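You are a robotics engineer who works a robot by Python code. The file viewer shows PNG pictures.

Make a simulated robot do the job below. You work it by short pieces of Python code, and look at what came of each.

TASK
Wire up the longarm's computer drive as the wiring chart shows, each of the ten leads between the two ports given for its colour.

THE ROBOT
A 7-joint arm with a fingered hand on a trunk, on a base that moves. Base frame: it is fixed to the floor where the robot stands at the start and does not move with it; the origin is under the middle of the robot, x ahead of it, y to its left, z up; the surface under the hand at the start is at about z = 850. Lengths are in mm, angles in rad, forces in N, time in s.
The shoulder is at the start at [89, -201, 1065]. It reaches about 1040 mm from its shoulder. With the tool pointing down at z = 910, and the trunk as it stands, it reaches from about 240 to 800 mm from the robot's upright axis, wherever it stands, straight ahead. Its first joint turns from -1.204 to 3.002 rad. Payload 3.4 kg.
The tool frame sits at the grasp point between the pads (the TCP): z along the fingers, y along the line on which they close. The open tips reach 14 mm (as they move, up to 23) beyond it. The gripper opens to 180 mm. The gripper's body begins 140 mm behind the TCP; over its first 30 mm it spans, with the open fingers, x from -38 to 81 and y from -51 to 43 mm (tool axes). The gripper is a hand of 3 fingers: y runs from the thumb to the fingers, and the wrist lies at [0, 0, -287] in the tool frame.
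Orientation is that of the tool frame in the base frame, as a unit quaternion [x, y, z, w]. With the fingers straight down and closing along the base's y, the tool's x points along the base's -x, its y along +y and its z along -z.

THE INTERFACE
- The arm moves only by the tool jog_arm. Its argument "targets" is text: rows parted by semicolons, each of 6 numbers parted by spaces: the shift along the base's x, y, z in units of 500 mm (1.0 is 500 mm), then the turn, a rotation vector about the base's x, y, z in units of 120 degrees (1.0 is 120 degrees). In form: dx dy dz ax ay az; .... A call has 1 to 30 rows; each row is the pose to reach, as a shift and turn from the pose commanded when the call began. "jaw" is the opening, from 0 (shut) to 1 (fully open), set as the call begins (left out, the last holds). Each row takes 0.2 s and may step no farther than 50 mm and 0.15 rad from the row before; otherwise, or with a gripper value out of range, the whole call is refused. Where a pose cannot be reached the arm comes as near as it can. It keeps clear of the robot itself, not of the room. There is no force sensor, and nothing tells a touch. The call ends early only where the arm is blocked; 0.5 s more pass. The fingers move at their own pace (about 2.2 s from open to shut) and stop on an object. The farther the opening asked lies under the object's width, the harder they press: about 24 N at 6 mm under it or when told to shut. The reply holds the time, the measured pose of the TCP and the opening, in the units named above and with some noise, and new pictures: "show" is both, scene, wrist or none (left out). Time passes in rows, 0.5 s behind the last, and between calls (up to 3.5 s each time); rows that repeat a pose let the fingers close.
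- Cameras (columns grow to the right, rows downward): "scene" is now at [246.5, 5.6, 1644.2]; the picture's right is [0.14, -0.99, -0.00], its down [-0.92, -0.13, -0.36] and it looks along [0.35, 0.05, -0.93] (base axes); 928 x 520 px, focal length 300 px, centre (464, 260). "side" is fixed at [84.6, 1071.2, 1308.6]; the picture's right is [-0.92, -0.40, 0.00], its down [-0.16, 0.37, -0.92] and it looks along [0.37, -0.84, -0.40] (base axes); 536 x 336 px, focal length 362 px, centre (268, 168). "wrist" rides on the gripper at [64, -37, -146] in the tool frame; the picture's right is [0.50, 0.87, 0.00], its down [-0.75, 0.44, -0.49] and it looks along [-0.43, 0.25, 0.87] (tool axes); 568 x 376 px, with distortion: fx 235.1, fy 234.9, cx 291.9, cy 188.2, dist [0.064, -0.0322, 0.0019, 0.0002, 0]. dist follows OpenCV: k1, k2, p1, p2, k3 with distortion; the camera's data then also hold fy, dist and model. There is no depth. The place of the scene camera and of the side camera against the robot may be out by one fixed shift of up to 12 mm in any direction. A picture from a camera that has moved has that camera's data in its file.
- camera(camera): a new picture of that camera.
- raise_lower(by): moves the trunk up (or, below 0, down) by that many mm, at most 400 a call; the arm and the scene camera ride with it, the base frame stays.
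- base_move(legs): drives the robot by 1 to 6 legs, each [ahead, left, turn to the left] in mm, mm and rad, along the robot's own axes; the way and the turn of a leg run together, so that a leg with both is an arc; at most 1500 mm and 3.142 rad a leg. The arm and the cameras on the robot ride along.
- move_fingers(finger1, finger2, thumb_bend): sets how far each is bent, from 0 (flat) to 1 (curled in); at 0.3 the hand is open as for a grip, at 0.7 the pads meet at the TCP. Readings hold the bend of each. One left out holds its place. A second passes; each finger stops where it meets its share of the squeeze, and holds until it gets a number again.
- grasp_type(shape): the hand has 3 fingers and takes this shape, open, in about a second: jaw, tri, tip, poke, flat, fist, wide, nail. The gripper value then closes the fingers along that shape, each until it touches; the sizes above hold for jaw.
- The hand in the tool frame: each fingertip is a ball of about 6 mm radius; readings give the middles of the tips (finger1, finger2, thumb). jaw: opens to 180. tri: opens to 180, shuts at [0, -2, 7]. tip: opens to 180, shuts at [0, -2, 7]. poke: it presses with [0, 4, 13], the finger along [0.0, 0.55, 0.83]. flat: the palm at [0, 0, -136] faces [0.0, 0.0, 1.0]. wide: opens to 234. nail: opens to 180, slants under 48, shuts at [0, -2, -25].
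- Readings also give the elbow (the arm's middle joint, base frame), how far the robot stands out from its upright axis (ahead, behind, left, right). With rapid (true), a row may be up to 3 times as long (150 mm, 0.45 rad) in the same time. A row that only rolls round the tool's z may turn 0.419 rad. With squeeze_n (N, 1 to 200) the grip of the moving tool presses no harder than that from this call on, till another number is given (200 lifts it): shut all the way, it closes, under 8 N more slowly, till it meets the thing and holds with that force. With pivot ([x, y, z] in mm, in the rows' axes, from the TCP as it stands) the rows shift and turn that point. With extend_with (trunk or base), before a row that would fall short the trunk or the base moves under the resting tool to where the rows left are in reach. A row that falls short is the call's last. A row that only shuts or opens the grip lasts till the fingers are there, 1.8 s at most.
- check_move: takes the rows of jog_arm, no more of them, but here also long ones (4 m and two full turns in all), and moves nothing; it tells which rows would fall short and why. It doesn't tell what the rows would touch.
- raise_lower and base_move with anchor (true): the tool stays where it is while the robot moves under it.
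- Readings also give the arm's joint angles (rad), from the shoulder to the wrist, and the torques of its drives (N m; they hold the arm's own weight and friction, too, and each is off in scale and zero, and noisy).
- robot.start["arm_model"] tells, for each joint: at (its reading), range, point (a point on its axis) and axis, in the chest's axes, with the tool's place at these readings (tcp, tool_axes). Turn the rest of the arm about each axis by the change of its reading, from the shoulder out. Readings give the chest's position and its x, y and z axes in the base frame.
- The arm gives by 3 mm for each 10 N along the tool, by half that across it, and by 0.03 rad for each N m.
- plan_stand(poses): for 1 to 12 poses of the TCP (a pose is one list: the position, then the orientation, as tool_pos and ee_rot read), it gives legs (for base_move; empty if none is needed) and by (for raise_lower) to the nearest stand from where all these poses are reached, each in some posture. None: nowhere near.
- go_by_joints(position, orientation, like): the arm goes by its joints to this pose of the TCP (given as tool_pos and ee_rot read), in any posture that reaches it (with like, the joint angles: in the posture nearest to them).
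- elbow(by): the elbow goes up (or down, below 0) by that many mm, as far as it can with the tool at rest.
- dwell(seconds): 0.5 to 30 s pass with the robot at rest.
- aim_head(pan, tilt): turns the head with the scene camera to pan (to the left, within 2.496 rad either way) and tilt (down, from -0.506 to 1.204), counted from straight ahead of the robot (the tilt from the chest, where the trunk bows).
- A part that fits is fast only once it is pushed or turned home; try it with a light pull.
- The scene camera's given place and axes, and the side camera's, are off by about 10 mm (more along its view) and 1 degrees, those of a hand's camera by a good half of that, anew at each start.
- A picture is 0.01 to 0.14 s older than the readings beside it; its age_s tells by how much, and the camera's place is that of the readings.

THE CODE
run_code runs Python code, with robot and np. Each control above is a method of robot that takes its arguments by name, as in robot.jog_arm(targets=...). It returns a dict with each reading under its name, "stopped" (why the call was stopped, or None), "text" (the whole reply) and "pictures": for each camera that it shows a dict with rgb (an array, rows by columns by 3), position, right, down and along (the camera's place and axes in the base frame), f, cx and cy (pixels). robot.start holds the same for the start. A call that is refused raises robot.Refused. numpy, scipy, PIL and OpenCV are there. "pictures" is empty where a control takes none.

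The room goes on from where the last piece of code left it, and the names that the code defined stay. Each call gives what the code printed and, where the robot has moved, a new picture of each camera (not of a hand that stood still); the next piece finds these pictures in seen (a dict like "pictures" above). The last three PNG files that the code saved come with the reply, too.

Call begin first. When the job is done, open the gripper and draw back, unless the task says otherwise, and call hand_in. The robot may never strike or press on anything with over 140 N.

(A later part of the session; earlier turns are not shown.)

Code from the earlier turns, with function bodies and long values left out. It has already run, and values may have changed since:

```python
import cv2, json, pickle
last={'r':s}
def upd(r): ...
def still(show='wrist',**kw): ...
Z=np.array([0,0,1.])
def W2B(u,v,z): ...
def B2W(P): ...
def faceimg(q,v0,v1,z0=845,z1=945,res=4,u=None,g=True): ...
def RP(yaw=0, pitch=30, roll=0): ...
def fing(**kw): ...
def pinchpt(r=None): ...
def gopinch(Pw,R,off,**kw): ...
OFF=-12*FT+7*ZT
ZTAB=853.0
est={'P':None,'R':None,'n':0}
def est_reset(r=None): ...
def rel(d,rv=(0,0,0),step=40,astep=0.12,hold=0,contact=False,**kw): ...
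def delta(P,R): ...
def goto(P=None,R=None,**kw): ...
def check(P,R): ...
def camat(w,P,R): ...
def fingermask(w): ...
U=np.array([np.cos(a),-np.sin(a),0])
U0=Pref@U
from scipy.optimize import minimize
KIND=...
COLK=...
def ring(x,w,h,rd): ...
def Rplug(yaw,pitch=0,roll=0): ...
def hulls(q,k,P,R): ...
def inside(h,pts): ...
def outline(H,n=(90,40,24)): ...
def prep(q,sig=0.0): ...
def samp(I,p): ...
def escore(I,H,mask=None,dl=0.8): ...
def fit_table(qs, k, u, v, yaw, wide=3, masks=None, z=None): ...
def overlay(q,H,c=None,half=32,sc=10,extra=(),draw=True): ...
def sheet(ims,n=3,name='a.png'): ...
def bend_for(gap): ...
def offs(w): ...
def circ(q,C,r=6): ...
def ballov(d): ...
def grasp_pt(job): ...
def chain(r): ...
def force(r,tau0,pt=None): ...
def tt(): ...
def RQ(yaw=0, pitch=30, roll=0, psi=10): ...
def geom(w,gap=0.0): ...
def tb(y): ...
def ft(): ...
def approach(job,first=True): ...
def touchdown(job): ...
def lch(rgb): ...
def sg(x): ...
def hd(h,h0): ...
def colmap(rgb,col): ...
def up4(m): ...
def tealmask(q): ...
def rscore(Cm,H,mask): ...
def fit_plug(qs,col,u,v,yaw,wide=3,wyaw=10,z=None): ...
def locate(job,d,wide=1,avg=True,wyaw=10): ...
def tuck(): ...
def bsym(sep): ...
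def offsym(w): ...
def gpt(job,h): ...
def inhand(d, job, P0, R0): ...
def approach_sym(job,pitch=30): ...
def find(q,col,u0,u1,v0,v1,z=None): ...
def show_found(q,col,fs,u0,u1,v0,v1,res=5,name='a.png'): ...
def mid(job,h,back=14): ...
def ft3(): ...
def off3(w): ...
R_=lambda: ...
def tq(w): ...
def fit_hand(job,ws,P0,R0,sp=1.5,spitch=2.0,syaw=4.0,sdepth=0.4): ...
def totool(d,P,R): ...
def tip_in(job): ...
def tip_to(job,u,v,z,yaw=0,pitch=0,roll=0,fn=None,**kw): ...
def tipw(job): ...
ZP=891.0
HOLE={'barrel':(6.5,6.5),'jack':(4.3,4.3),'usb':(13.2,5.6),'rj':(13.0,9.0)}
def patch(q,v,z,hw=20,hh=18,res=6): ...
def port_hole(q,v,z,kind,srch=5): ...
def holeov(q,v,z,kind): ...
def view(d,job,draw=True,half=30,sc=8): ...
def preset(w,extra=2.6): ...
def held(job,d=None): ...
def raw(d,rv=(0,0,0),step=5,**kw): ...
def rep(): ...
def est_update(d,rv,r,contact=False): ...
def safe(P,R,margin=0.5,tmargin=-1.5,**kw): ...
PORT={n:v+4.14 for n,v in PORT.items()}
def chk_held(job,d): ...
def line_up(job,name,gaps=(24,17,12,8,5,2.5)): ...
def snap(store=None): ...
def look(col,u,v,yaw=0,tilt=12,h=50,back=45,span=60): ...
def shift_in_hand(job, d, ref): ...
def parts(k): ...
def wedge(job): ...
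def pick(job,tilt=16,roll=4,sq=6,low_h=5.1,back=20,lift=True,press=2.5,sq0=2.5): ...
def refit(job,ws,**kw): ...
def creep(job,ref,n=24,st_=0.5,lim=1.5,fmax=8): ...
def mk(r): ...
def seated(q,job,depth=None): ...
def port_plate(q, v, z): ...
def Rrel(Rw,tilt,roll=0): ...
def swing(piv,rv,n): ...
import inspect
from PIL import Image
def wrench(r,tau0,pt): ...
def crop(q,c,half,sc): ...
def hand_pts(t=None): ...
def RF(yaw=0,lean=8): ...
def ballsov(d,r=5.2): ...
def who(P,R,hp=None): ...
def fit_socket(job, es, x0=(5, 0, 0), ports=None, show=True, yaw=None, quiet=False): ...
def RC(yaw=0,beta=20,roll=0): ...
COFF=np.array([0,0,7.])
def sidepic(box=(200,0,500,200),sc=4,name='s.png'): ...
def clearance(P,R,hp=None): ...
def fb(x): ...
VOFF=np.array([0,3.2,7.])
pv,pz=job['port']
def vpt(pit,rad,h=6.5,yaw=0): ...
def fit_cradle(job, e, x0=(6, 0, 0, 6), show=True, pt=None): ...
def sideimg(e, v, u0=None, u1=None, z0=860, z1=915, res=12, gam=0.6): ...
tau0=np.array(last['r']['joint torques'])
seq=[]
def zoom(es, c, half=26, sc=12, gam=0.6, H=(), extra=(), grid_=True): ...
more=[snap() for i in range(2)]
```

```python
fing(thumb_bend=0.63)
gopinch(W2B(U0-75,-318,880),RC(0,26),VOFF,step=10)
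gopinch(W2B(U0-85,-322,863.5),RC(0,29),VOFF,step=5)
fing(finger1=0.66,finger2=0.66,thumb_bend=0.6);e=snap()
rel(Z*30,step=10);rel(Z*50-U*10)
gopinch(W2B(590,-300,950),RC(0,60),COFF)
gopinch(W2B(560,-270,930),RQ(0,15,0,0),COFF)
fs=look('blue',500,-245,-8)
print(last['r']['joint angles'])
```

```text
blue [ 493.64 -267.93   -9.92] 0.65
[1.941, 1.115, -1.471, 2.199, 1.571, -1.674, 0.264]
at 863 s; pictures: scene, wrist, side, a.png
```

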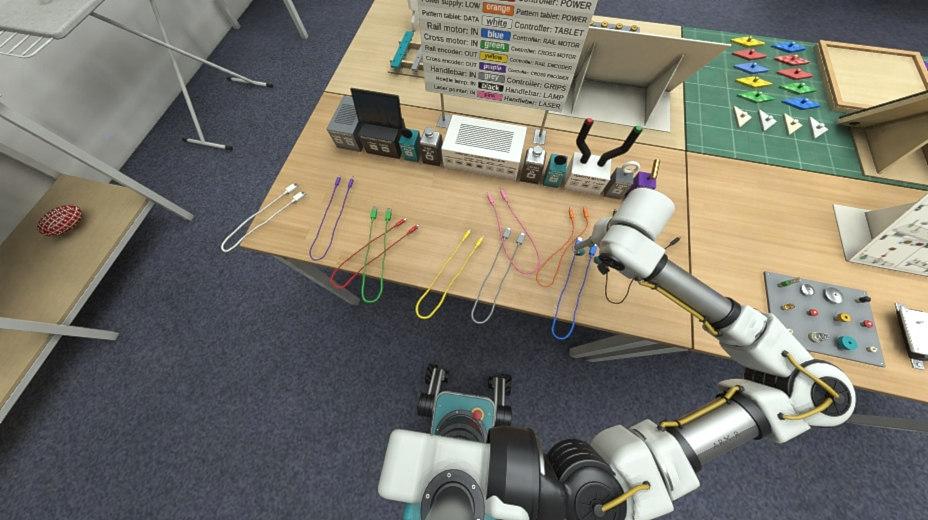

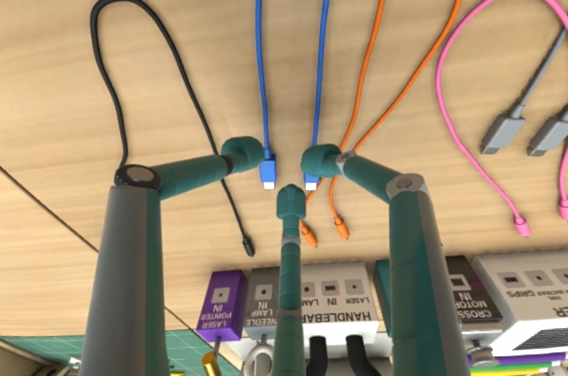

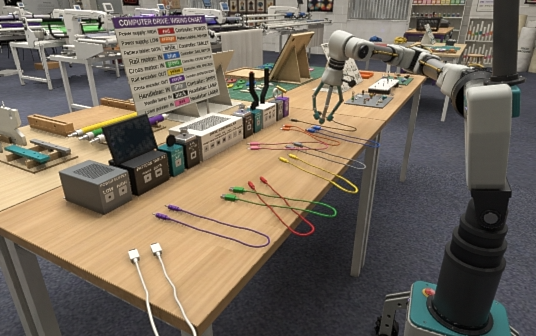

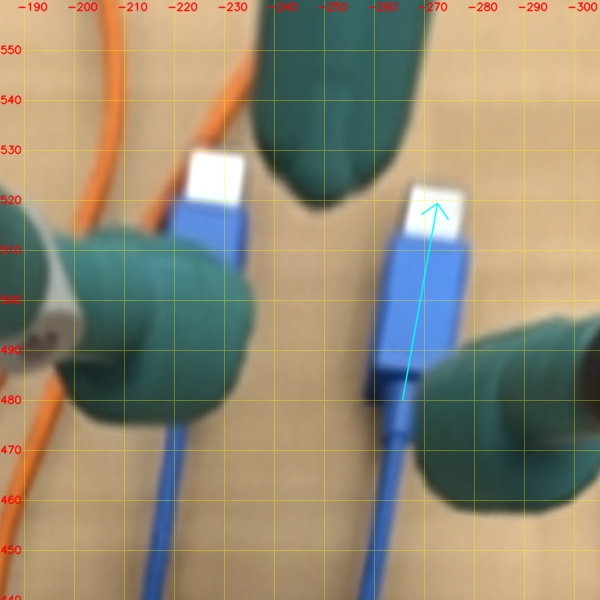

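```python
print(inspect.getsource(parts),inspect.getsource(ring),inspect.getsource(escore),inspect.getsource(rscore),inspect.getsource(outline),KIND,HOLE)
job=dict(col='blue',k=KIND['rj'],x=fs[0][0].copy())
vs=[]
for yaw,tilt,du,dv in((-10,12,-50,12),(50,15,-20,-45),(-75,15,0,50)):
    gopinch(W2B(job['x'][0]+du,job['x'][1]+dv,ZTAB+30),RP(yaw,tilt),OFF);vs.append(snap())
ims=[]
for e in vs:
    x,PR,sc_=fit_plug([e['q']],'blue',*job['x']);print(x,sc_)
    ims.append(overlay(e['q'],hulls(e['q'],job['k'],*PR),half=45,sc=5))
    ims.append(overlay(e['q'],hulls(e['q'],job['k'],*PR),half=45,sc=5,draw=False))
sheet(ims[0::2]+ims[1::2],3)
```

```text
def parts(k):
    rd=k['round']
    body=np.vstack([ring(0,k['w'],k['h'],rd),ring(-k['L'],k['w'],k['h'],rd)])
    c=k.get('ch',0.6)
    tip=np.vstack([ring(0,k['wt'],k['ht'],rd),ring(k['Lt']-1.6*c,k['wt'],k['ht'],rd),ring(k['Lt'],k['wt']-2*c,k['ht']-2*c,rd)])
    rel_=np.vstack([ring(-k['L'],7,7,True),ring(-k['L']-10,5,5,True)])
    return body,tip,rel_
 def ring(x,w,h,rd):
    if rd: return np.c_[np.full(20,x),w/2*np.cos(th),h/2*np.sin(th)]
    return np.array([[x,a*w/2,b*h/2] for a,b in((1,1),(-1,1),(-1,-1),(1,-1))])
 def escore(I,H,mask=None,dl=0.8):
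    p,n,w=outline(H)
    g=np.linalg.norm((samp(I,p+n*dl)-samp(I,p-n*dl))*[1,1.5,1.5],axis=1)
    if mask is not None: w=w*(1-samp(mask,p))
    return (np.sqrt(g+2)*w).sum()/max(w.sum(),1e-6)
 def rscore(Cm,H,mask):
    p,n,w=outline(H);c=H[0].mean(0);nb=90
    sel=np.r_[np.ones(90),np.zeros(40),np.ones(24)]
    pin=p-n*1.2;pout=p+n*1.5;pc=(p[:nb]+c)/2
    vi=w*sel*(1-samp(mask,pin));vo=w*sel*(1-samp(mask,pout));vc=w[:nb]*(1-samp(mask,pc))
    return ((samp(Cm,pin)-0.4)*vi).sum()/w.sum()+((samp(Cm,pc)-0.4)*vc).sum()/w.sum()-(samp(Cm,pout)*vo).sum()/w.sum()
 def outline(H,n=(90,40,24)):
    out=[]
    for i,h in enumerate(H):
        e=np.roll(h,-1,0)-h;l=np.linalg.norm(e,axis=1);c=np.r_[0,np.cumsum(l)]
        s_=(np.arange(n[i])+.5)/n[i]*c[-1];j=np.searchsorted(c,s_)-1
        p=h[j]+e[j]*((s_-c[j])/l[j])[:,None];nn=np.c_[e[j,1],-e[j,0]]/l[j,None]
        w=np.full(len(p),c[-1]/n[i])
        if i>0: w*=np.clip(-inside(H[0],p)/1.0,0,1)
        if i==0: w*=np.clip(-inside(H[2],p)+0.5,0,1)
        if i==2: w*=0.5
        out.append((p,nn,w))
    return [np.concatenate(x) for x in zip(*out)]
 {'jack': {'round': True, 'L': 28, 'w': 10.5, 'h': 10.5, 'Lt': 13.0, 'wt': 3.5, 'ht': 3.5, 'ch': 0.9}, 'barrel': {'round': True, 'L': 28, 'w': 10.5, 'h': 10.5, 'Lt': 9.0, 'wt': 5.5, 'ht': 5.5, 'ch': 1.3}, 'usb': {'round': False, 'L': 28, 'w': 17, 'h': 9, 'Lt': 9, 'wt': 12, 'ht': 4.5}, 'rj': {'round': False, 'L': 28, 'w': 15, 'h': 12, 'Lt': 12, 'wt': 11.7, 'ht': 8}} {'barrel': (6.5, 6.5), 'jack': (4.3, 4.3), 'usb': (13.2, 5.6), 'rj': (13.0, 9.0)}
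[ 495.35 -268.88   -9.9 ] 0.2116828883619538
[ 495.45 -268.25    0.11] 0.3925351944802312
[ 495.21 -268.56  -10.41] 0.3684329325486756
at 872 s; pictures: scene, wrist, side, a.png
```

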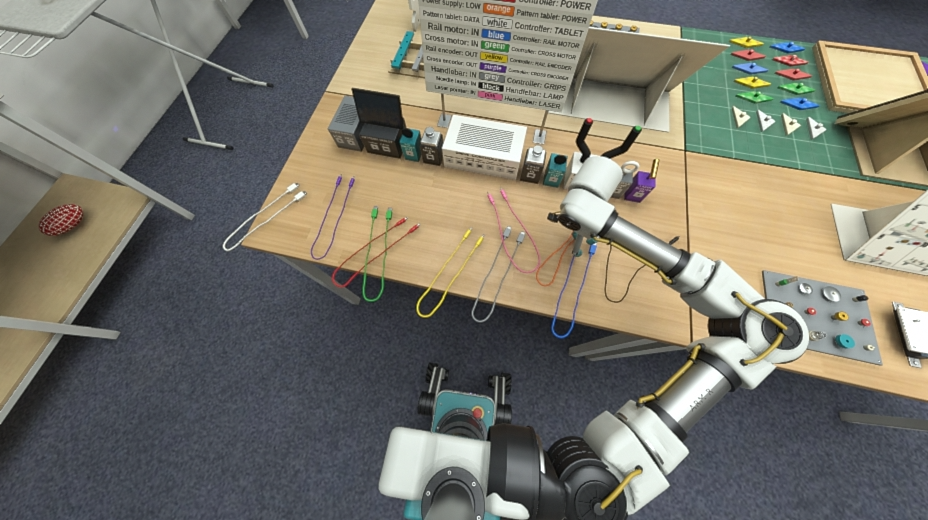

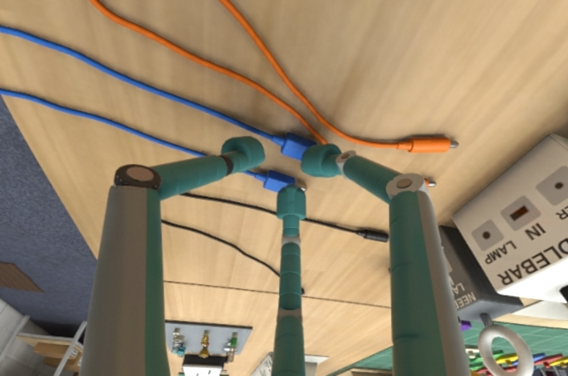

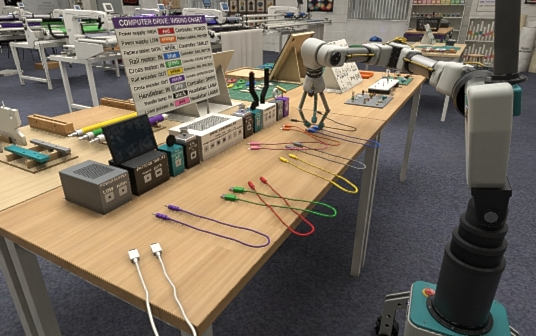

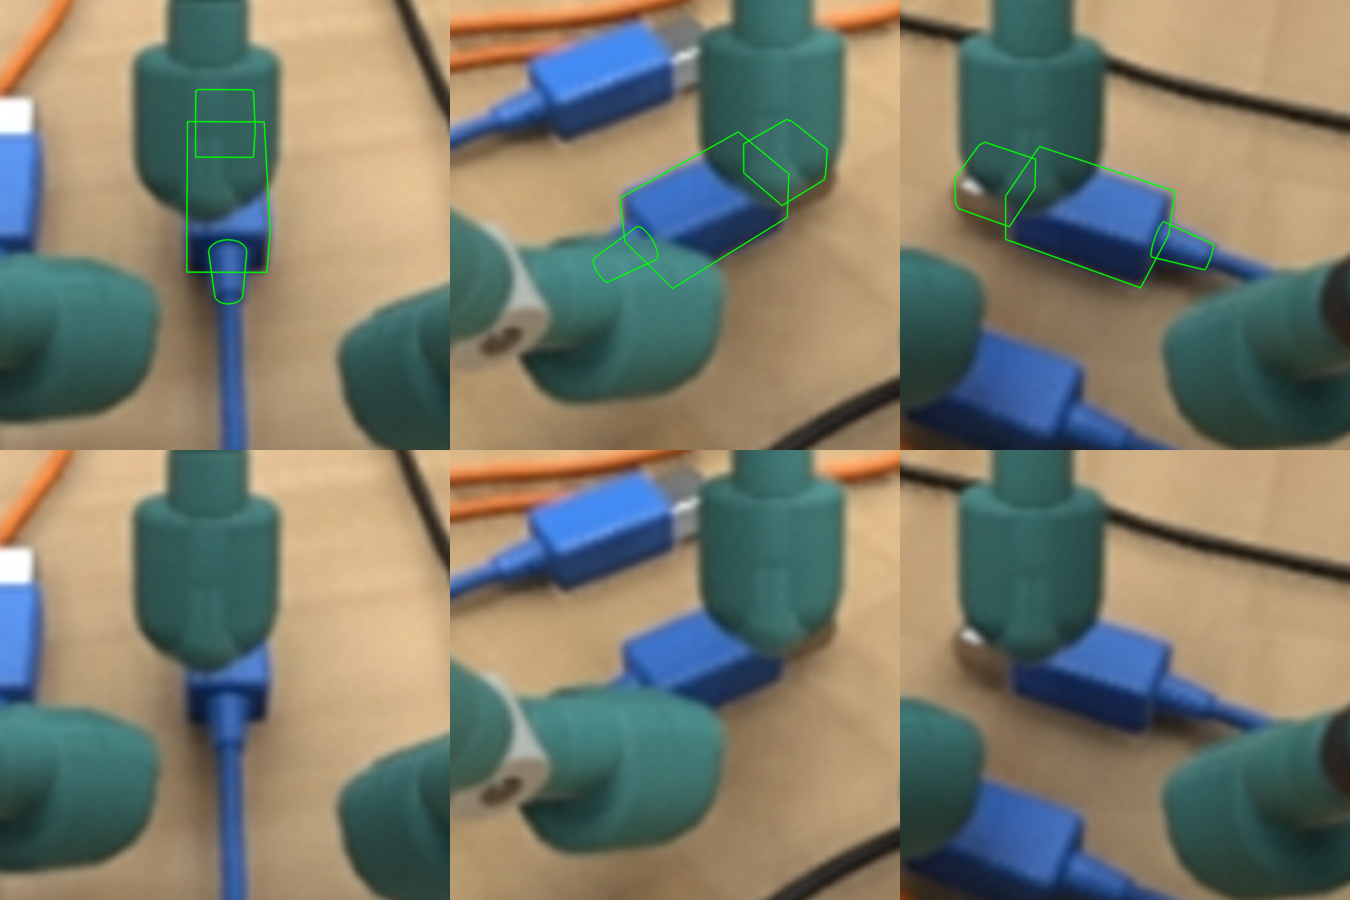

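```python
vs=[]
for yaw,tilt,du,dv in((-10,12,-45,32),(50,15,20,10),(-75,15,25,-10),(-40,25,20,-5)):
    gopinch(W2B(job['x'][0]+du,job['x'][1]+dv,ZTAB+30),RP(yaw,tilt),OFF);vs.append(snap())
def fit_dims(col,vs,x0,names,k=None):
    k=dict(k or KIND[COLK[col]]);D=[(e['q'],prep(e['q']),up4(colmap(e['q']['rgb'],col)),tealmask(e['q'])) for e in vs]
    xs=[fit_plug([e['q']],col,*x0)[0] for e in vs]
    def H(i,x,k):
        R=Rplug(x[2]);return hulls(D[i][0],k,W2B(x[0],x[1],ZTAB+k['h']/2)+R.apply([k['L']/2,0,0]),R)
    def sc1(i,x,k):
        h=H(i,x,k);return escore(D[i][1],h,D[i][3],0.6)+rscore(D[i][2],h,D[i][3])
    for it in range(4):
        def f(p): return -sum(sc1(i,xs[i],{**k,**dict(zip(names,p))}) for i in range(len(vs)))
        p0=np.array([k[n] for n in names],float)
        p=minimize(f,p0,method='Nelder-Mead',options=dict(initial_simplex=p0+np.vstack([np.zeros(len(p0)),-0.7*np.eye(len(p0))]),xatol=.03,fatol=1e-4)).x;k.update(zip(names,p))
        for i in range(len(vs)):
            xs[i]=minimize(lambda x:-sc1(i,x,k),xs[i],method='Nelder-Mead',options=dict(initial_simplex=xs[i]+np.vstack([np.zeros(3),np.diag([.5,.5,1.5])]),xatol=.03,fatol=1e-4)).x
        print(np.round(p,2))
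    print(np.round(xs,1))
    sheet([overlay(e['q'],H(i,xs[i],k),half=36,sc=5) for i,e in enumerate(vs)]+[overlay(e['q'],H(i,xs[i],k),half=36,sc=5,draw=False) for i,e in enumerate(vs)],len(vs))
    return k,np.mean(xs,0)
k2,x2=fit_dims('blue',vs,job['x'],['L','w','h','Lt','wt','ht'])
```

```text
[26.81 14.17 12.54 11.81 10.18  7.9 ]
[26.48 14.04 12.73 11.58  9.73  7.93]
[26.41 14.06 12.68 11.6   9.31  7.84]
[26.41 14.06 12.68 11.6   9.31  7.41]
[[ 495.2 -267.8   -8.8]
 [ 494.2 -267.5   -7.9]
 [ 495.1 -269.1  -11.1]
 [ 495.5 -268.6   -9.5]]
at 884 s; pictures: scene, wrist, side, a.png
```

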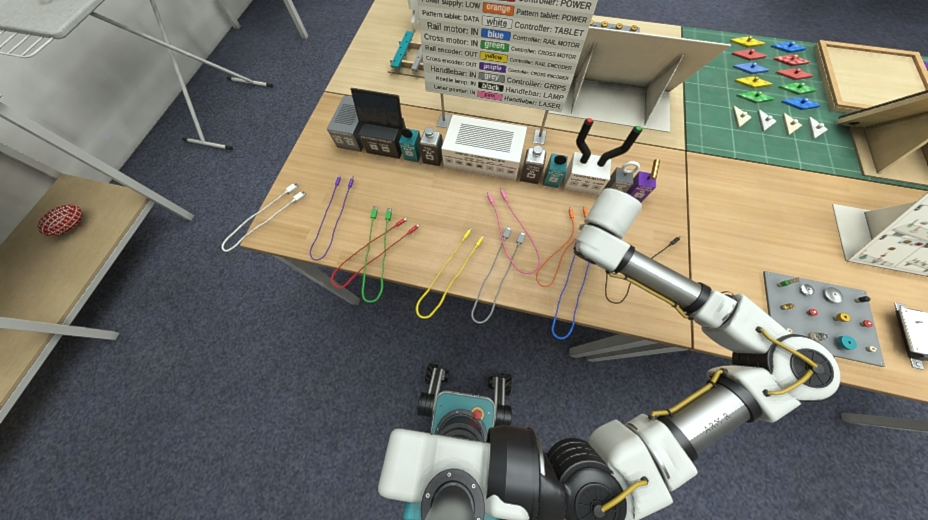

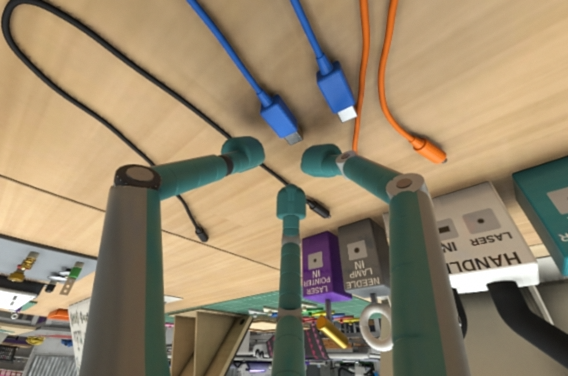

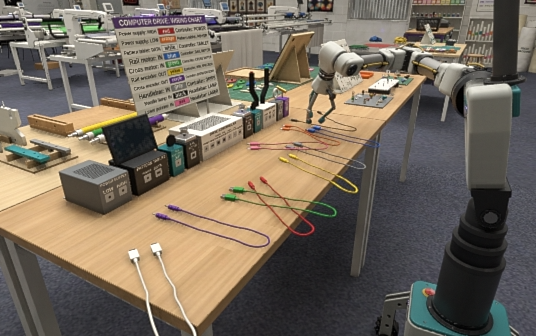

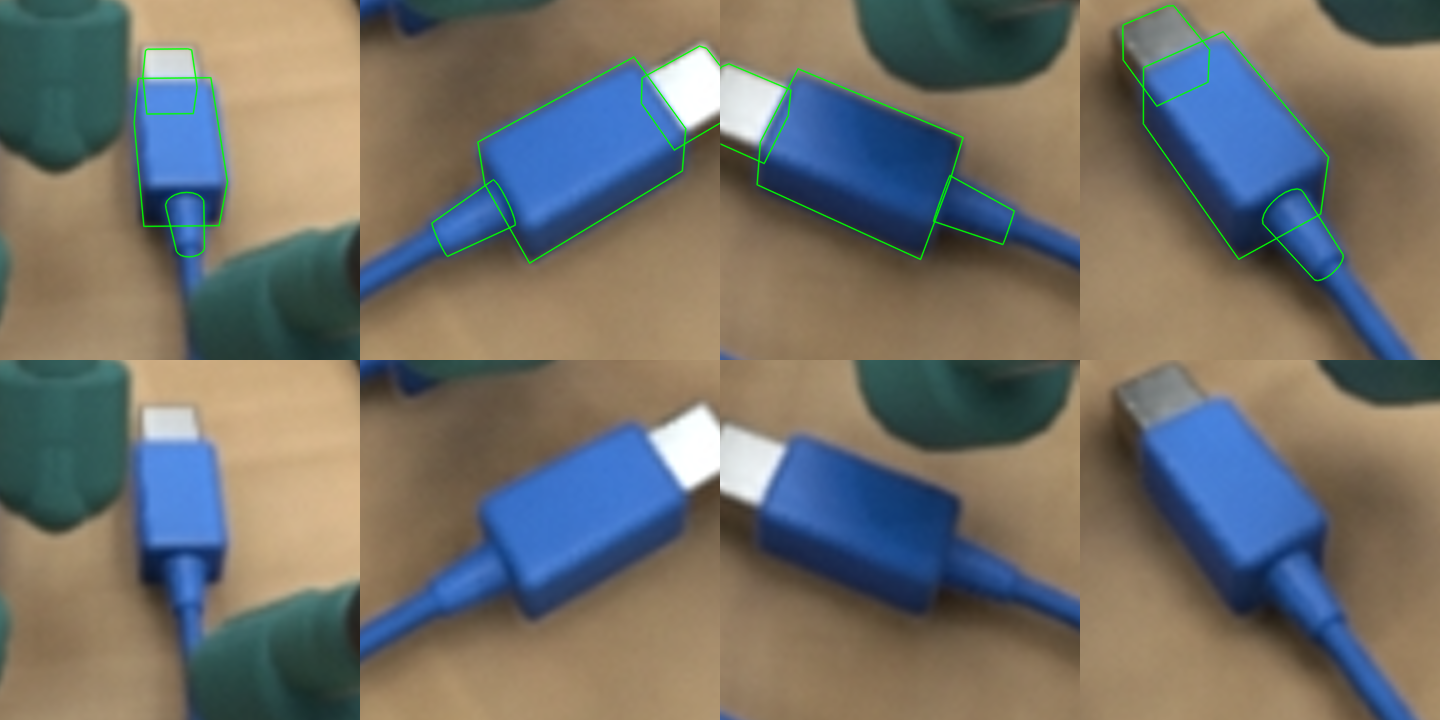

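```python
KIND['rj']=dict(round=False,L=26.6,w=14.2,h=12.7,Lt=11.6,wt=10.4,ht=8.0,ch=0.1)
def mid(job,h,back=14):
    x=job['x'];return W2B(x[0],x[1],ZTAB+h)+Rplug(x[2]).apply([job['k']['L']/2-back,0,0])
job=dict(col='blue',k=KIND['rj'],x=x2.copy())
rel(Z*15)
ds=pick(job,tilt=23,roll=0,sq=20,back=19,press=1.0,sq0=3)
refit(job,[ds[-1]['w']])
sheet([view(d,job,half=36,sc=5) for d in ds],3)
```

```text
preset [[8.7, 3.3, 7.7], [-8.4, 3.5, 6.7], [-0.4, -23.1, 6.9]]
fit [ 493.48 -267.23   -9.61] 0.73
fit [ 493.48 -267.22   -9.3 ] 0.67
fit [ 493.71 -266.71   -9.68] 0.73
shut [[3.7, 2.8, 7.5], [-6.4, 2.9, 7.0], [0.1, -22.1, 7.0]] 16.3
hand fit: shift [-1.42  0.5   0.08] yaw,pitch [-0.5  -0.13] score 6.40 0.68
[[-23.36  11.61  -1.26]
 [-14.27  11.82   3.17]
 [-19.93 -13.25   0.62]]
pressed [[3.7, 2.8, 7.5], [-6.4, 2.9, 7.0], [0.1, -22.1, 7.0]] [-0.49  0.   -0.01] [-0.01  0.06  1.  ]
squeezed [[2.8, 3.3, 7.0], [-3.1, 2.7, 6.0], [0.4, -19.9, 4.7]] [0.81 1.02 0.98]
lifted [[2.8, 3.3, 7.0], [-3.1, 2.7, 6.0], [0.4, -19.9, 4.7]] [0.77 1.08 0.98]
hand fit: shift [0.61 0.99 0.03] yaw,pitch [-0.18 -0.4 ] score 6.19 0.60
in hand [-18.71  -8.26  15.2 ] [-0.92 -0.02  0.4 ] tips on plug [[-23.2, 11.2, -1.1], [-18.2, 10.7, 2.2], [-21.5, -12.0, 2.0]]
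at 900 s; pictures: scene, wrist, side, a.png
```

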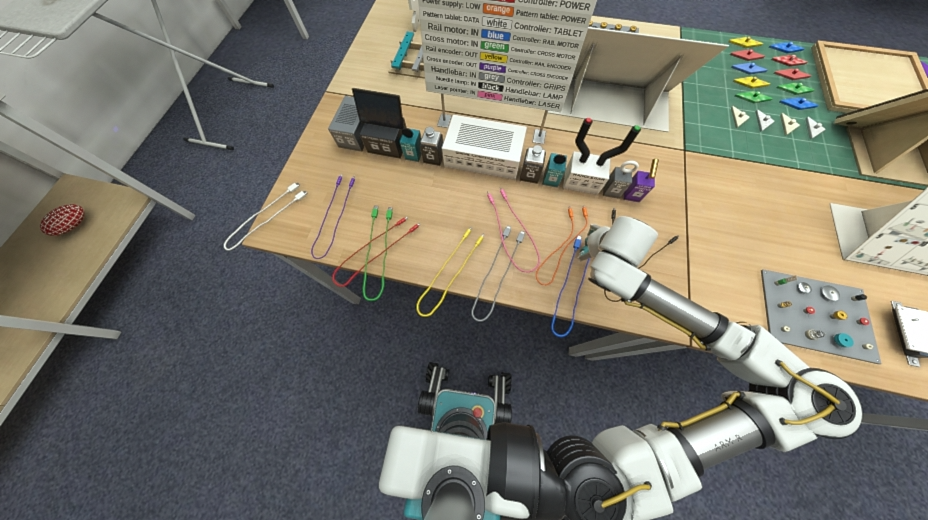

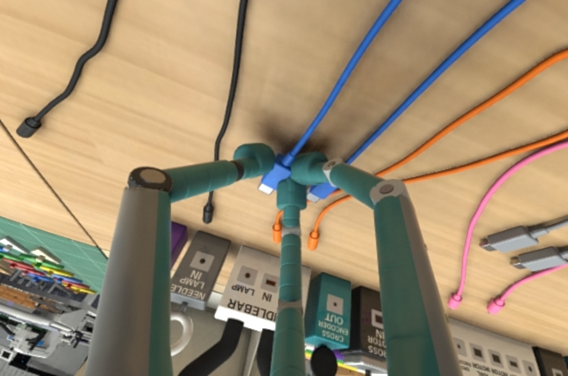

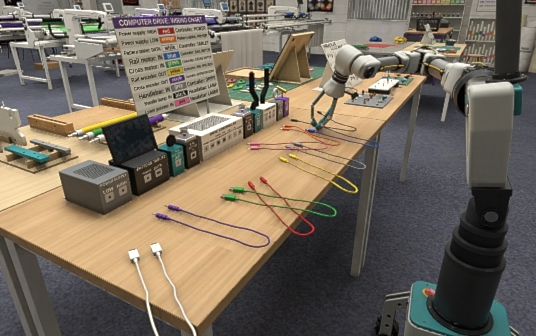

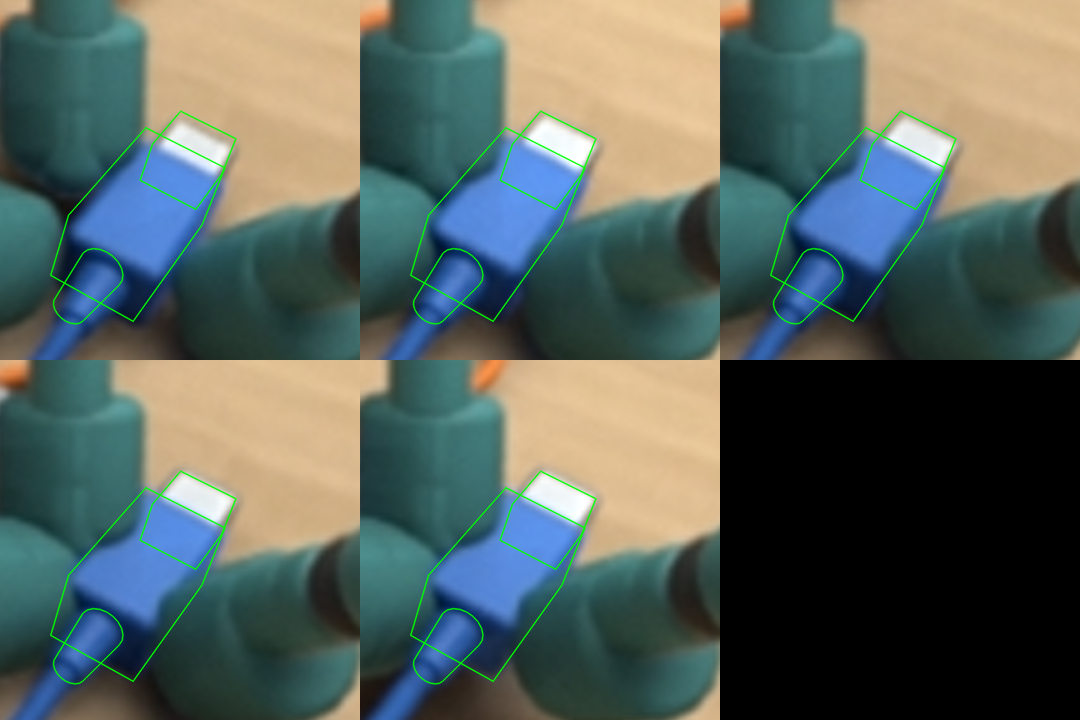

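```python
rel(Z*170,step=25);e=snap();print(chk_held(job,e),shift_in_hand(job,e,ds[-1]))
r=upd(robot.base_move(legs=[[110,320,0]]));print(r['text'][:600]);est_reset(r)
e=snap();print(chk_held(job,e),shift_in_hand(job,e,ds[-1]),tipw(job))
tip_to(job,U0-45,PORT['cRAILMOT'],ZP+25,step=20);e=snap();print(chk_held(job,e),shift_in_hand(job,e,ds[-1]),tipw(job))
Image.fromarray(faceimg(e['q'],-20,240,res=5)).save('a.png')
```

```text
0.5799258108652985 [-0.03  0.32  0.99]
time: 905.4
tool_pos: [569.1, 10.8, 1047.0]
ee_rot: [0.128, 0.972, -0.023, 0.197]
width: 16.5
shape: jaw
bend: [0.71, 0.71, 0.63]
fingertips: [[2.8, 3.3, 7.0], [-3.1, 2.7, 6.0], [0.4, -19.9, 4.7]]
joint angles: [2.178, 1.084, -1.457, 2.147, 1.6, -1.768, -0.272]
joint torques: [16.86, -4.5, 7.69, -2.09, -1.31, -0.01, -0.02]
elbow: [236.1, -208.4, 1179.5]
trunk travel left (down, up): [-200.0, 342.0]
robot x, y, heading: [-28.9, 313.2, 0.006]
stands out: [633.0, 275.0, 258.0, 611.0]
chest position: [30.3, 304.7, 1093.8]
chest axes: [[0.9809, 0.0016, -0.1946], [0.0004, 0.9999, 0.0103], [0.1946, -
0.5787055051654705 [-0.03  0.25  0.99] [ 598.39   50.73 1040.09]
Traceback (most recent call last):
  File "code53", line 49, in safe
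    return goto(P,R,**kw)
  File "code21", line 30, in goto
    return rel(*delta(P,R),**kw)
  File "code21", line 24, in rel
    est_update(d/k,rv/k,r,contact)
    ~~~~~~~~~~^^^^^^^^^^^^^^^^^^^^
  File "code53", line 11, in est_update
    raise RuntimeError('pose off the command by %s %s'%(e,er))
RuntimeError: pose off the command by [-0.4   4.95  1.94] [-0.   -0.   -0.01]
at 909 s; pictures: scene, wrist, side
```

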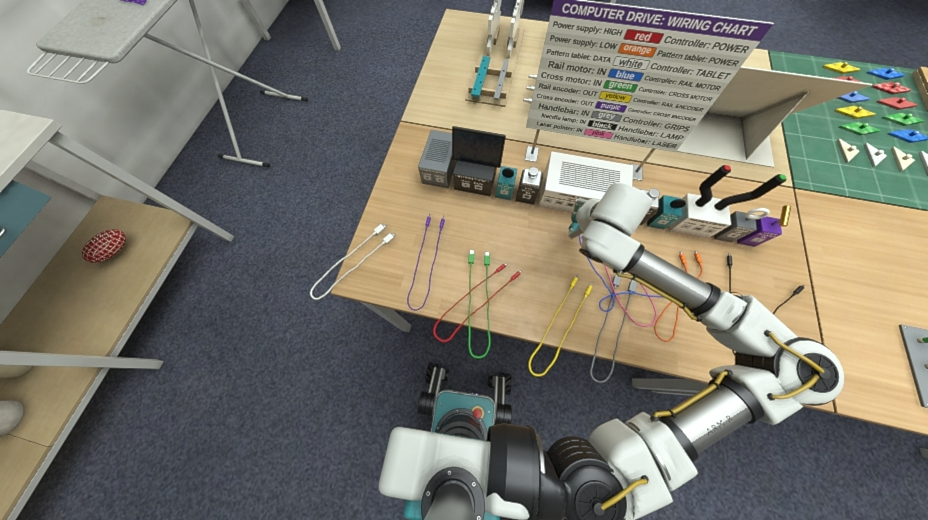

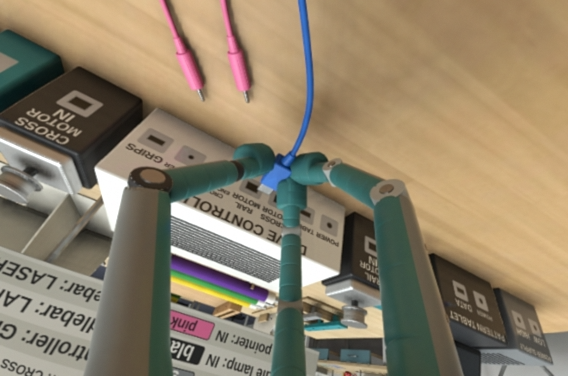

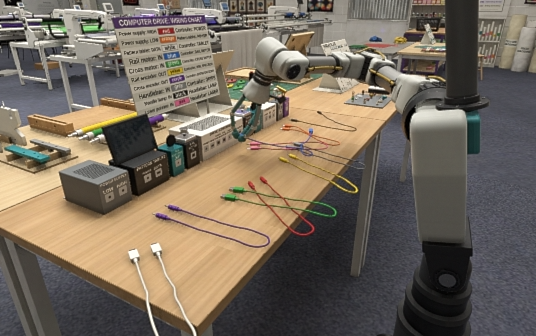

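```python
def base(ahead,left,turn=0):
    upd(robot.base_move(legs=[[ahead,left,turn]]));r=upd(robot.dwell(seconds=2));r=still('none');est_reset(r);print('base at',r['robot x, y, heading'])
r=still('none');est_reset(r);print(r['robot x, y, heading'])
tip_to(job,U0-55,PORT['cRAILMOT']-20,ZP+10,step=20);e1=snap()
tip_to(job,U0-45,PORT['cRAILMOT'],ZP,step=20);e=snap();print(chk_held(job,e),shift_in_hand(job,e,ds[-1]),tipw(job))
Image.fromarray(np.vstack([faceimg(x['q'],-20,240,res=5) for x in(e1,e)])).save('a.png')
for x in(e1,e): print([(n,np.round(np.array(port_hole(x['q'],PORT[n],ZP,k))-[PORT[n],ZP,0],1).tolist()) for n,k in (('GRIPS','usb'),('cRAILENC','jack'),('cCROSSENC','jack'),('cRAILMOT','rj'),('cCROSSMOT','rj'),('cTABLET','usb'),('cPOWER','barrel'))])
```

```text
[-28.9, 313.5, 0.006]
0.5765444047219219 [-0.15  0.26  0.98] [643.91 111.9  891.15]
[('GRIPS', [-0.7, -1.1, 0.4]), ('cRAILENC', [-1.4, -6.6, 0.3]), ('cCROSSENC', [0.0, -0.4, 1.0]), ('cRAILMOT', [0.0, -0.5, 1.0]), ('cCROSSMOT', [4.0, -8.8, 0.4]), ('cTABLET', [-0.0, -0.6, 1.0]), ('cPOWER', [-0.1, -0.6, 1.0])]
[('GRIPS', [-0.2, -0.6, 0.9]), ('cRAILENC', [7.2, 0.9, 0.3]), ('cCROSSENC', [0.1, -0.5, 1.0]), ('cRAILMOT', [0.0, -0.6, 1.0]), ('cCROSSMOT', [-0.5, -0.5, 1.0]), ('cTABLET', [1.0, -0.6, 0.9]), ('cPOWER', [0.0, -0.6, 1.0])]
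at 911 s; pictures: scene, wrist, side, a.png
```

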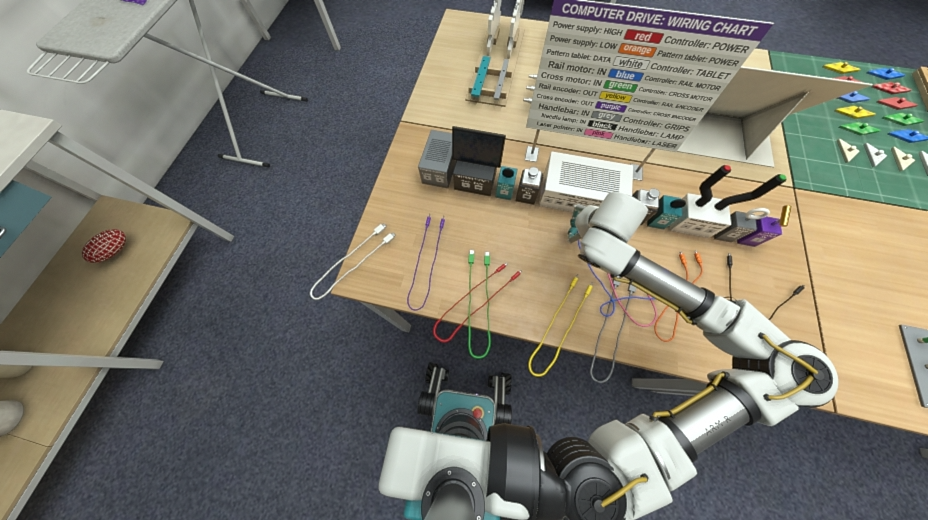

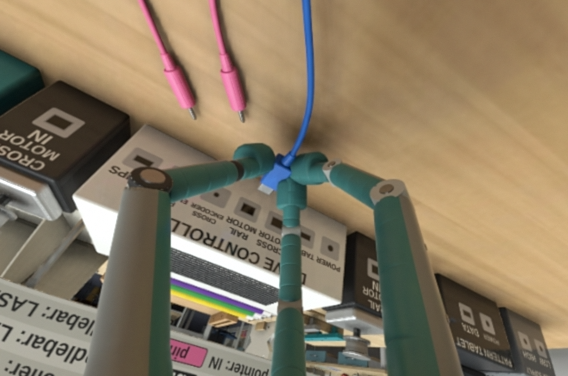

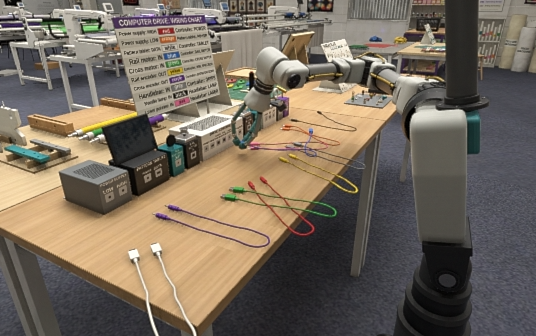

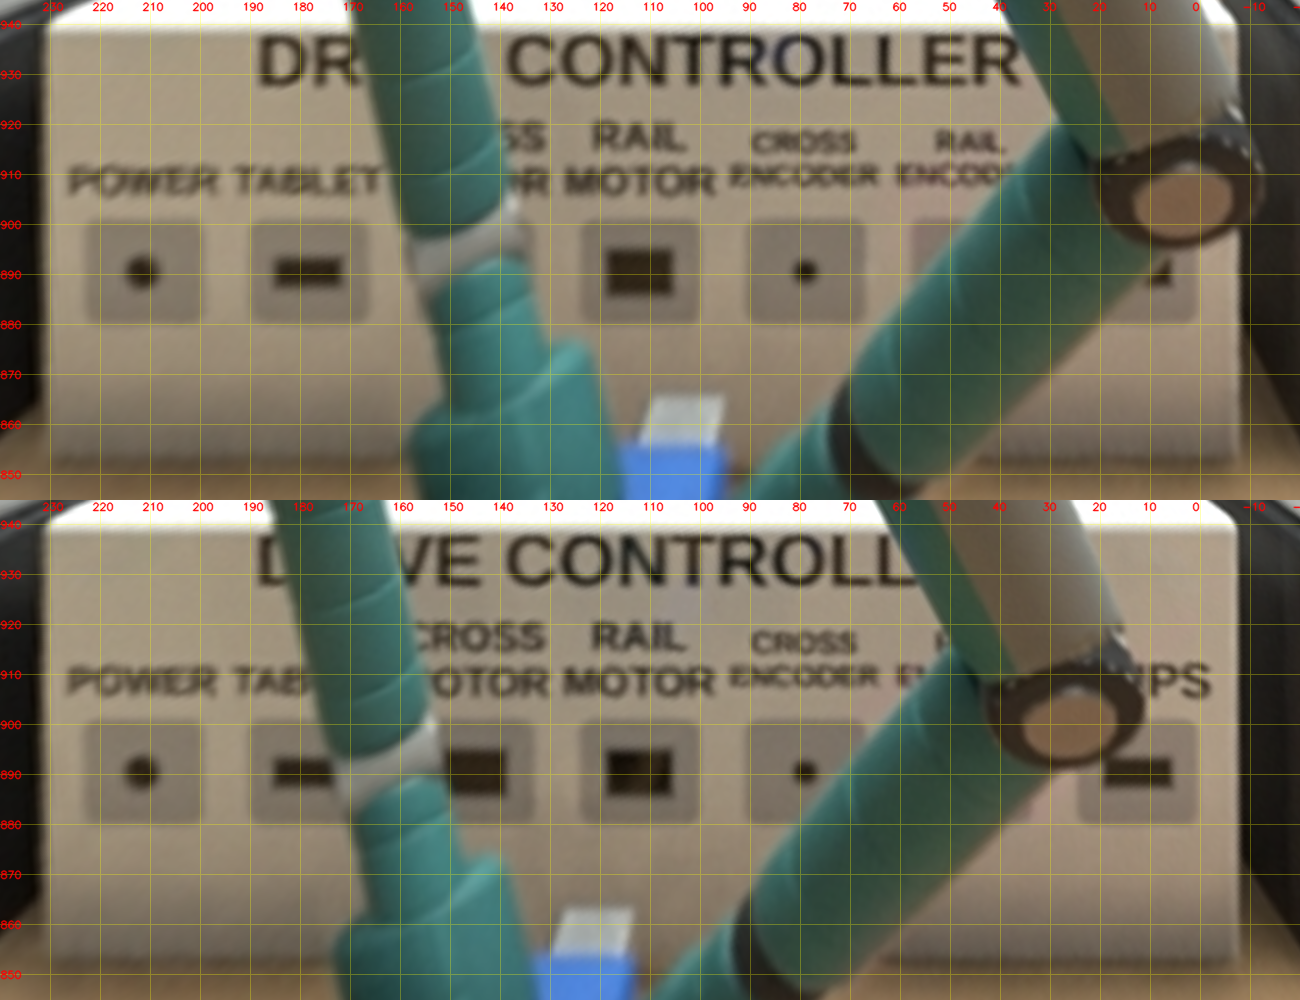

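```python
refit(job,[e['w'],e1['w']])
es=line_up(job,'cRAILMOT',gaps=(24,16,10,6,4))
ref=es[-1];seq=creep(job,ref,n=12,st_=0.7,lim=1.5,fmax=6)
sheet([view(x,job,half=30,sc=6) for x in [es[2],ref]+seq[-6:]],4)
```

```text
hand fit: shift [-0.14  0.39  0.03] yaw,pitch [-0.25 -0.05] score 6.09 0.59
in hand [-19.09  -8.34  15.08] [-0.92 -0.02  0.4 ] tips on plug [[-23.5, 11.2, -1.4], [-18.5, 10.7, 1.9], [-21.8, -12.0, 1.7]]
24 hole [112.52 890.35   0.98] tip [664.68 112.01 890.9 ] held 0.60
16 hole [112.72 889.99   0.96] tip [672.91 112.43 890.28] held 0.59
10 hole [112.32 891.38   0.8 ] tip [679.   112.61 890.03] held 0.59
6 hole [111.96 893.59   0.67] tip [682.75 112.61 890.13] held 0.60
4 hole [111.57 895.58   0.56] tip [684.76 112.74 890.13] held 0.60
3.4 918.3 shift [0.03 0.   1.  ] F [-0.3  -0.32  0.25] [[2.8, 3.3, 7.0], [-3.1, 2.7, 6.0], [0.4, -19.9, 4.7]]
2.7 919.1 shift [ 0.01 -0.03  1.  ] F [ 0.37 -0.72 -0.66] [[2.8, 3.3, 7.0], [-3.1, 2.7, 6.0], [0.4, -19.9, 4.7]]
2.0 919.8 shift [ 0.01 -0.03  1.  ] F [-1.78 -0.92  1.06] [[2.8, 3.3, 7.0], [-3.1, 2.7, 6.0], [0.4, -19.9, 4.7]]
1.3 920.4 shift [ 0.07 -0.09  1.  ] F [-0.86 -0.86  0.38] [[2.8, 3.3, 7.0], [-3.1, 2.7, 6.0], [0.4, -19.9, 4.7]]
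0.6 921.3 shift [ 0.1 -0.2  1. ] F [-2.57 -0.26  0.71] [[2.8, 3.3, 7.0], [-3.1, 2.7, 6.0], [0.4, -19.9, 4.7]]
-0.1 921.9 shift [ 0.13 -0.16  1.  ] F [-1.82 -0.58  0.36] [[2.8, 3.3, 7.0], [-3.1, 2.7, 6.0], [0.4, -19.9, 4.7]]
-0.8 922.6 shift [ 0.22 -0.36  1.  ] F [-3.52 -0.55  0.41] [[2.8, 3.3, 7.0], [-3.1, 2.7, 6.0], [0.4, -19.9, 4.7]]
-1.5 923.4 shift [ 0.21 -0.44  1.  ] F [-4.14 -0.5   0.02] [[2.8, 3.3, 7.0], [-3.1, 2.7, 6.0], [0.4, -19.9, 4.7]]
-2.2 924.0 shift [ 0.23 -0.47  1.  ] F [-4.54 -0.55  0.23] [[2.8, 3.3, 7.0], [-3.1, 2.7, 6.0], [0.4, -19.9, 4.7]]
-2.9 924.6 shift [ 0.29 -0.55  1.  ] F [-5.6  -0.52  0.62] [[2.8, 3.3, 7.0], [-3.1, 2.7, 6.0], [0.4, -19.9, 4.7]]
-3.6 925.6 shift [ 0.26 -0.59  0.99] F [-4.26 -0.39  0.4 ] [[2.8, 3.3, 7.0], [-3.1, 2.7, 6.0], [0.4, -19.9, 4.7]]
-4.3 926.4 shift [ 0.31 -0.62  0.99] F [-5.2  -0.25  0.86] [[2.8, 3.3, 7.0], [-3.1, 2.7, 6.0], [0.4, -19.9, 4.7]]
at 926 s; pictures: scene, wrist, side, a.png
```

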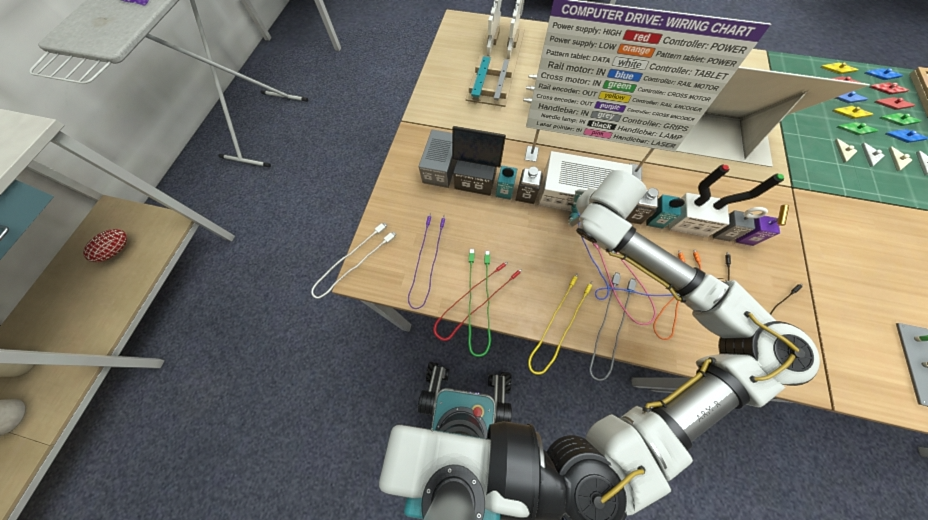

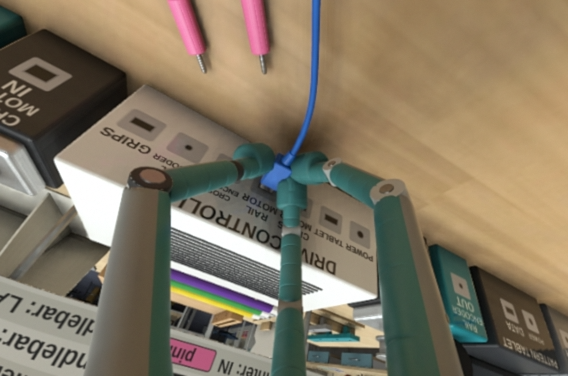

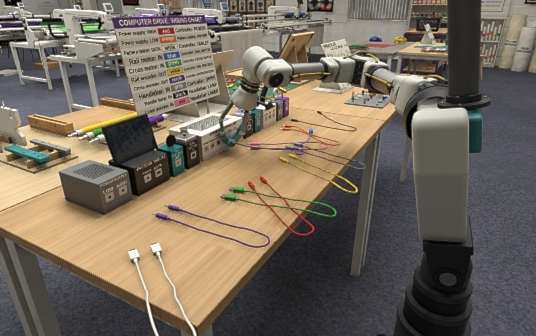

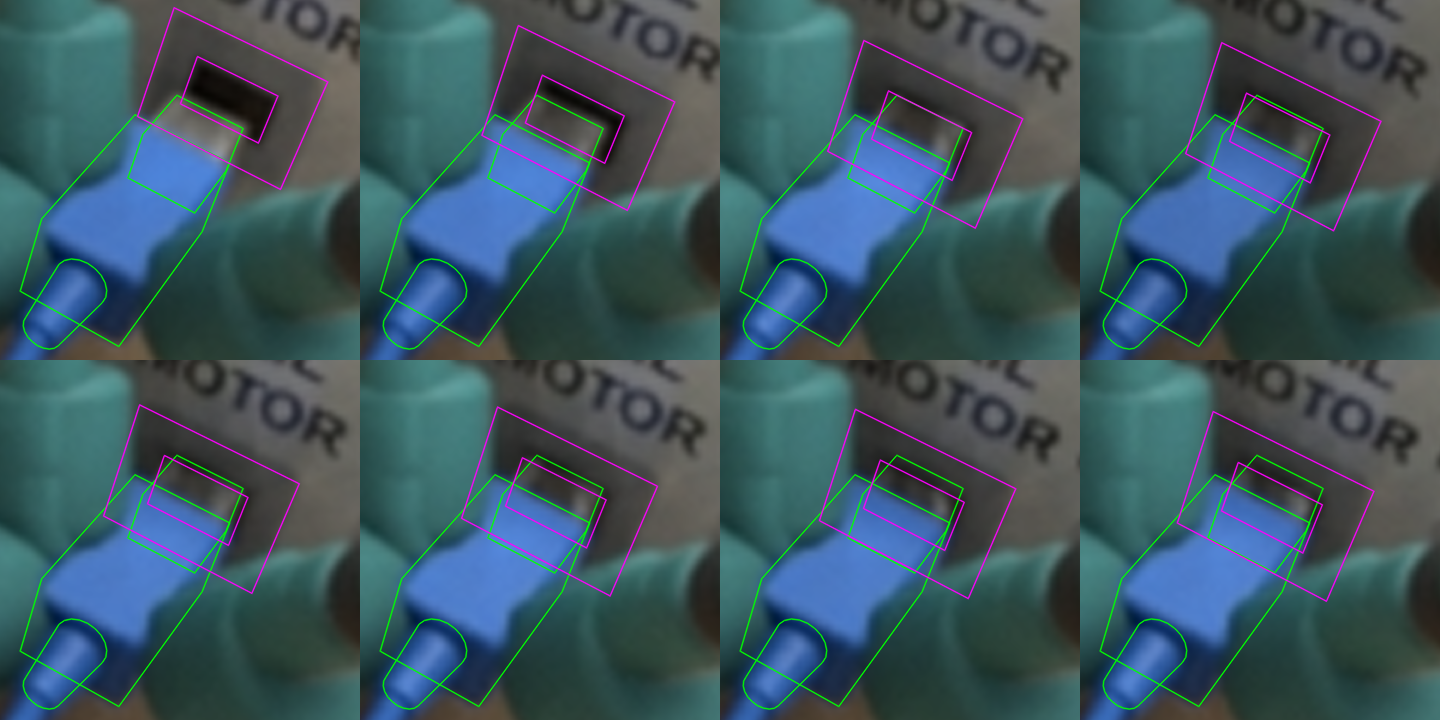

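```python
seq2=creep(job,ref,n=16,st_=0.7,lim=2.0,fmax=14)
print(who(est['P'],est['R']))
sheet([view(x,job,half=30,sc=6,draw=False) for x in seq2[::-1][::2][::-1]],4)
for x in [ref]+seq[::3]+seq2[::2]: print(np.round(B2W(np.array(x['r']['tool_pos'])-x['P']),1),np.round(np.array(port_hole(x['q'],PORT['cPOWER'],ZP,'barrel'))-[PORT['cPOWER'],ZP,0],1))
```

```text
-5.0 927.1 shift [ 0.38 -0.7   0.99] F [-5.74 -0.16  0.68] [[2.8, 3.3, 7.0], [-3.1, 2.7, 6.0], [0.4, -19.9, 4.7]]
-5.7 927.8 shift [ 0.41 -0.87  0.99] F [-7.7  -0.39  1.08] [[2.8, 3.3, 7.0], [-3.1, 2.7, 6.0], [0.4, -19.9, 4.7]]
-6.4 928.5 shift [ 0.57 -0.97  0.99] F [-8.76  0.14  1.15] [[2.8, 3.3, 7.0], [-2.6, 3.4, 5.9], [0.4, -19.9, 4.7]]
-7.1 929.2 shift [ 0.52 -1.14  0.99] F [-10.55  -0.4    1.6 ] [[4.4, 3.0, 6.9], [-2.6, 3.4, 5.9], [0.4, -19.9, 4.7]]
-7.8 929.9 shift [ 0.61 -1.25  0.99] F [-11.29  -0.17   1.66] [[4.4, 3.0, 6.9], [-2.7, 2.4, 5.2], [0.4, -19.9, 4.7]]
-8.5 931.0 shift [ 0.55 -1.49  0.98] F [-11.32  -0.81   1.51] [[3.4, 2.0, 7.3], [-2.7, 2.4, 5.2], [0.4, -19.9, 4.7]]
-9.2 931.6 shift [ 0.56 -1.5   0.98] F [-11.15  -1.04   1.54] [[3.4, 2.0, 7.3], [-2.7, 2.4, 5.2], [0.4, -19.9, 4.7]]
-9.9 932.3 shift [ 0.67 -1.89  0.97] F [-13.3   -0.6    2.05] [[3.4, 2.0, 7.3], [-2.7, 2.4, 5.2], [0.4, -19.9, 4.7]]
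-10.6 932.9 shift [ 0.64 -2.03  0.97] F [-13.91  -1.11   1.9 ] [[3.4, 2.0, 7.3], [-1.4, 3.0, 4.5], [0.4, -19.9, 4.7]]
(31, 3.7, array([ -9., 141., 944.]), 30.0)
[-0.4  0.8 -0.2] [ 0.  -1.1  1. ]
[-0.4  1.8 -0.2] [ 0.2 -0.7  1. ]
[-0.1  0.3  0.3] [-0.  -0.5  1. ]
[-0.2 -0.1 -1. ] [ 0.2 -0.   1. ]
[-2.2  0.3  0.3] [-0.6  0.6  1. ]
[-1.7 -0.4 -0.5] [-0.3  0.3  1. ]
[-2.2 -0.7 -0.5] [-0.8  0.9  1. ]
[-3.4 -1.7 -0.1] [-1.2  1.3  1. ]
[-4.3 -0.9  0.2] [-1.6  1.5  1. ]
[-4.9 -2.6  1. ] [-1.8  1.7  1. ]
at 933 s; pictures: scene, wrist, side, a.png
```

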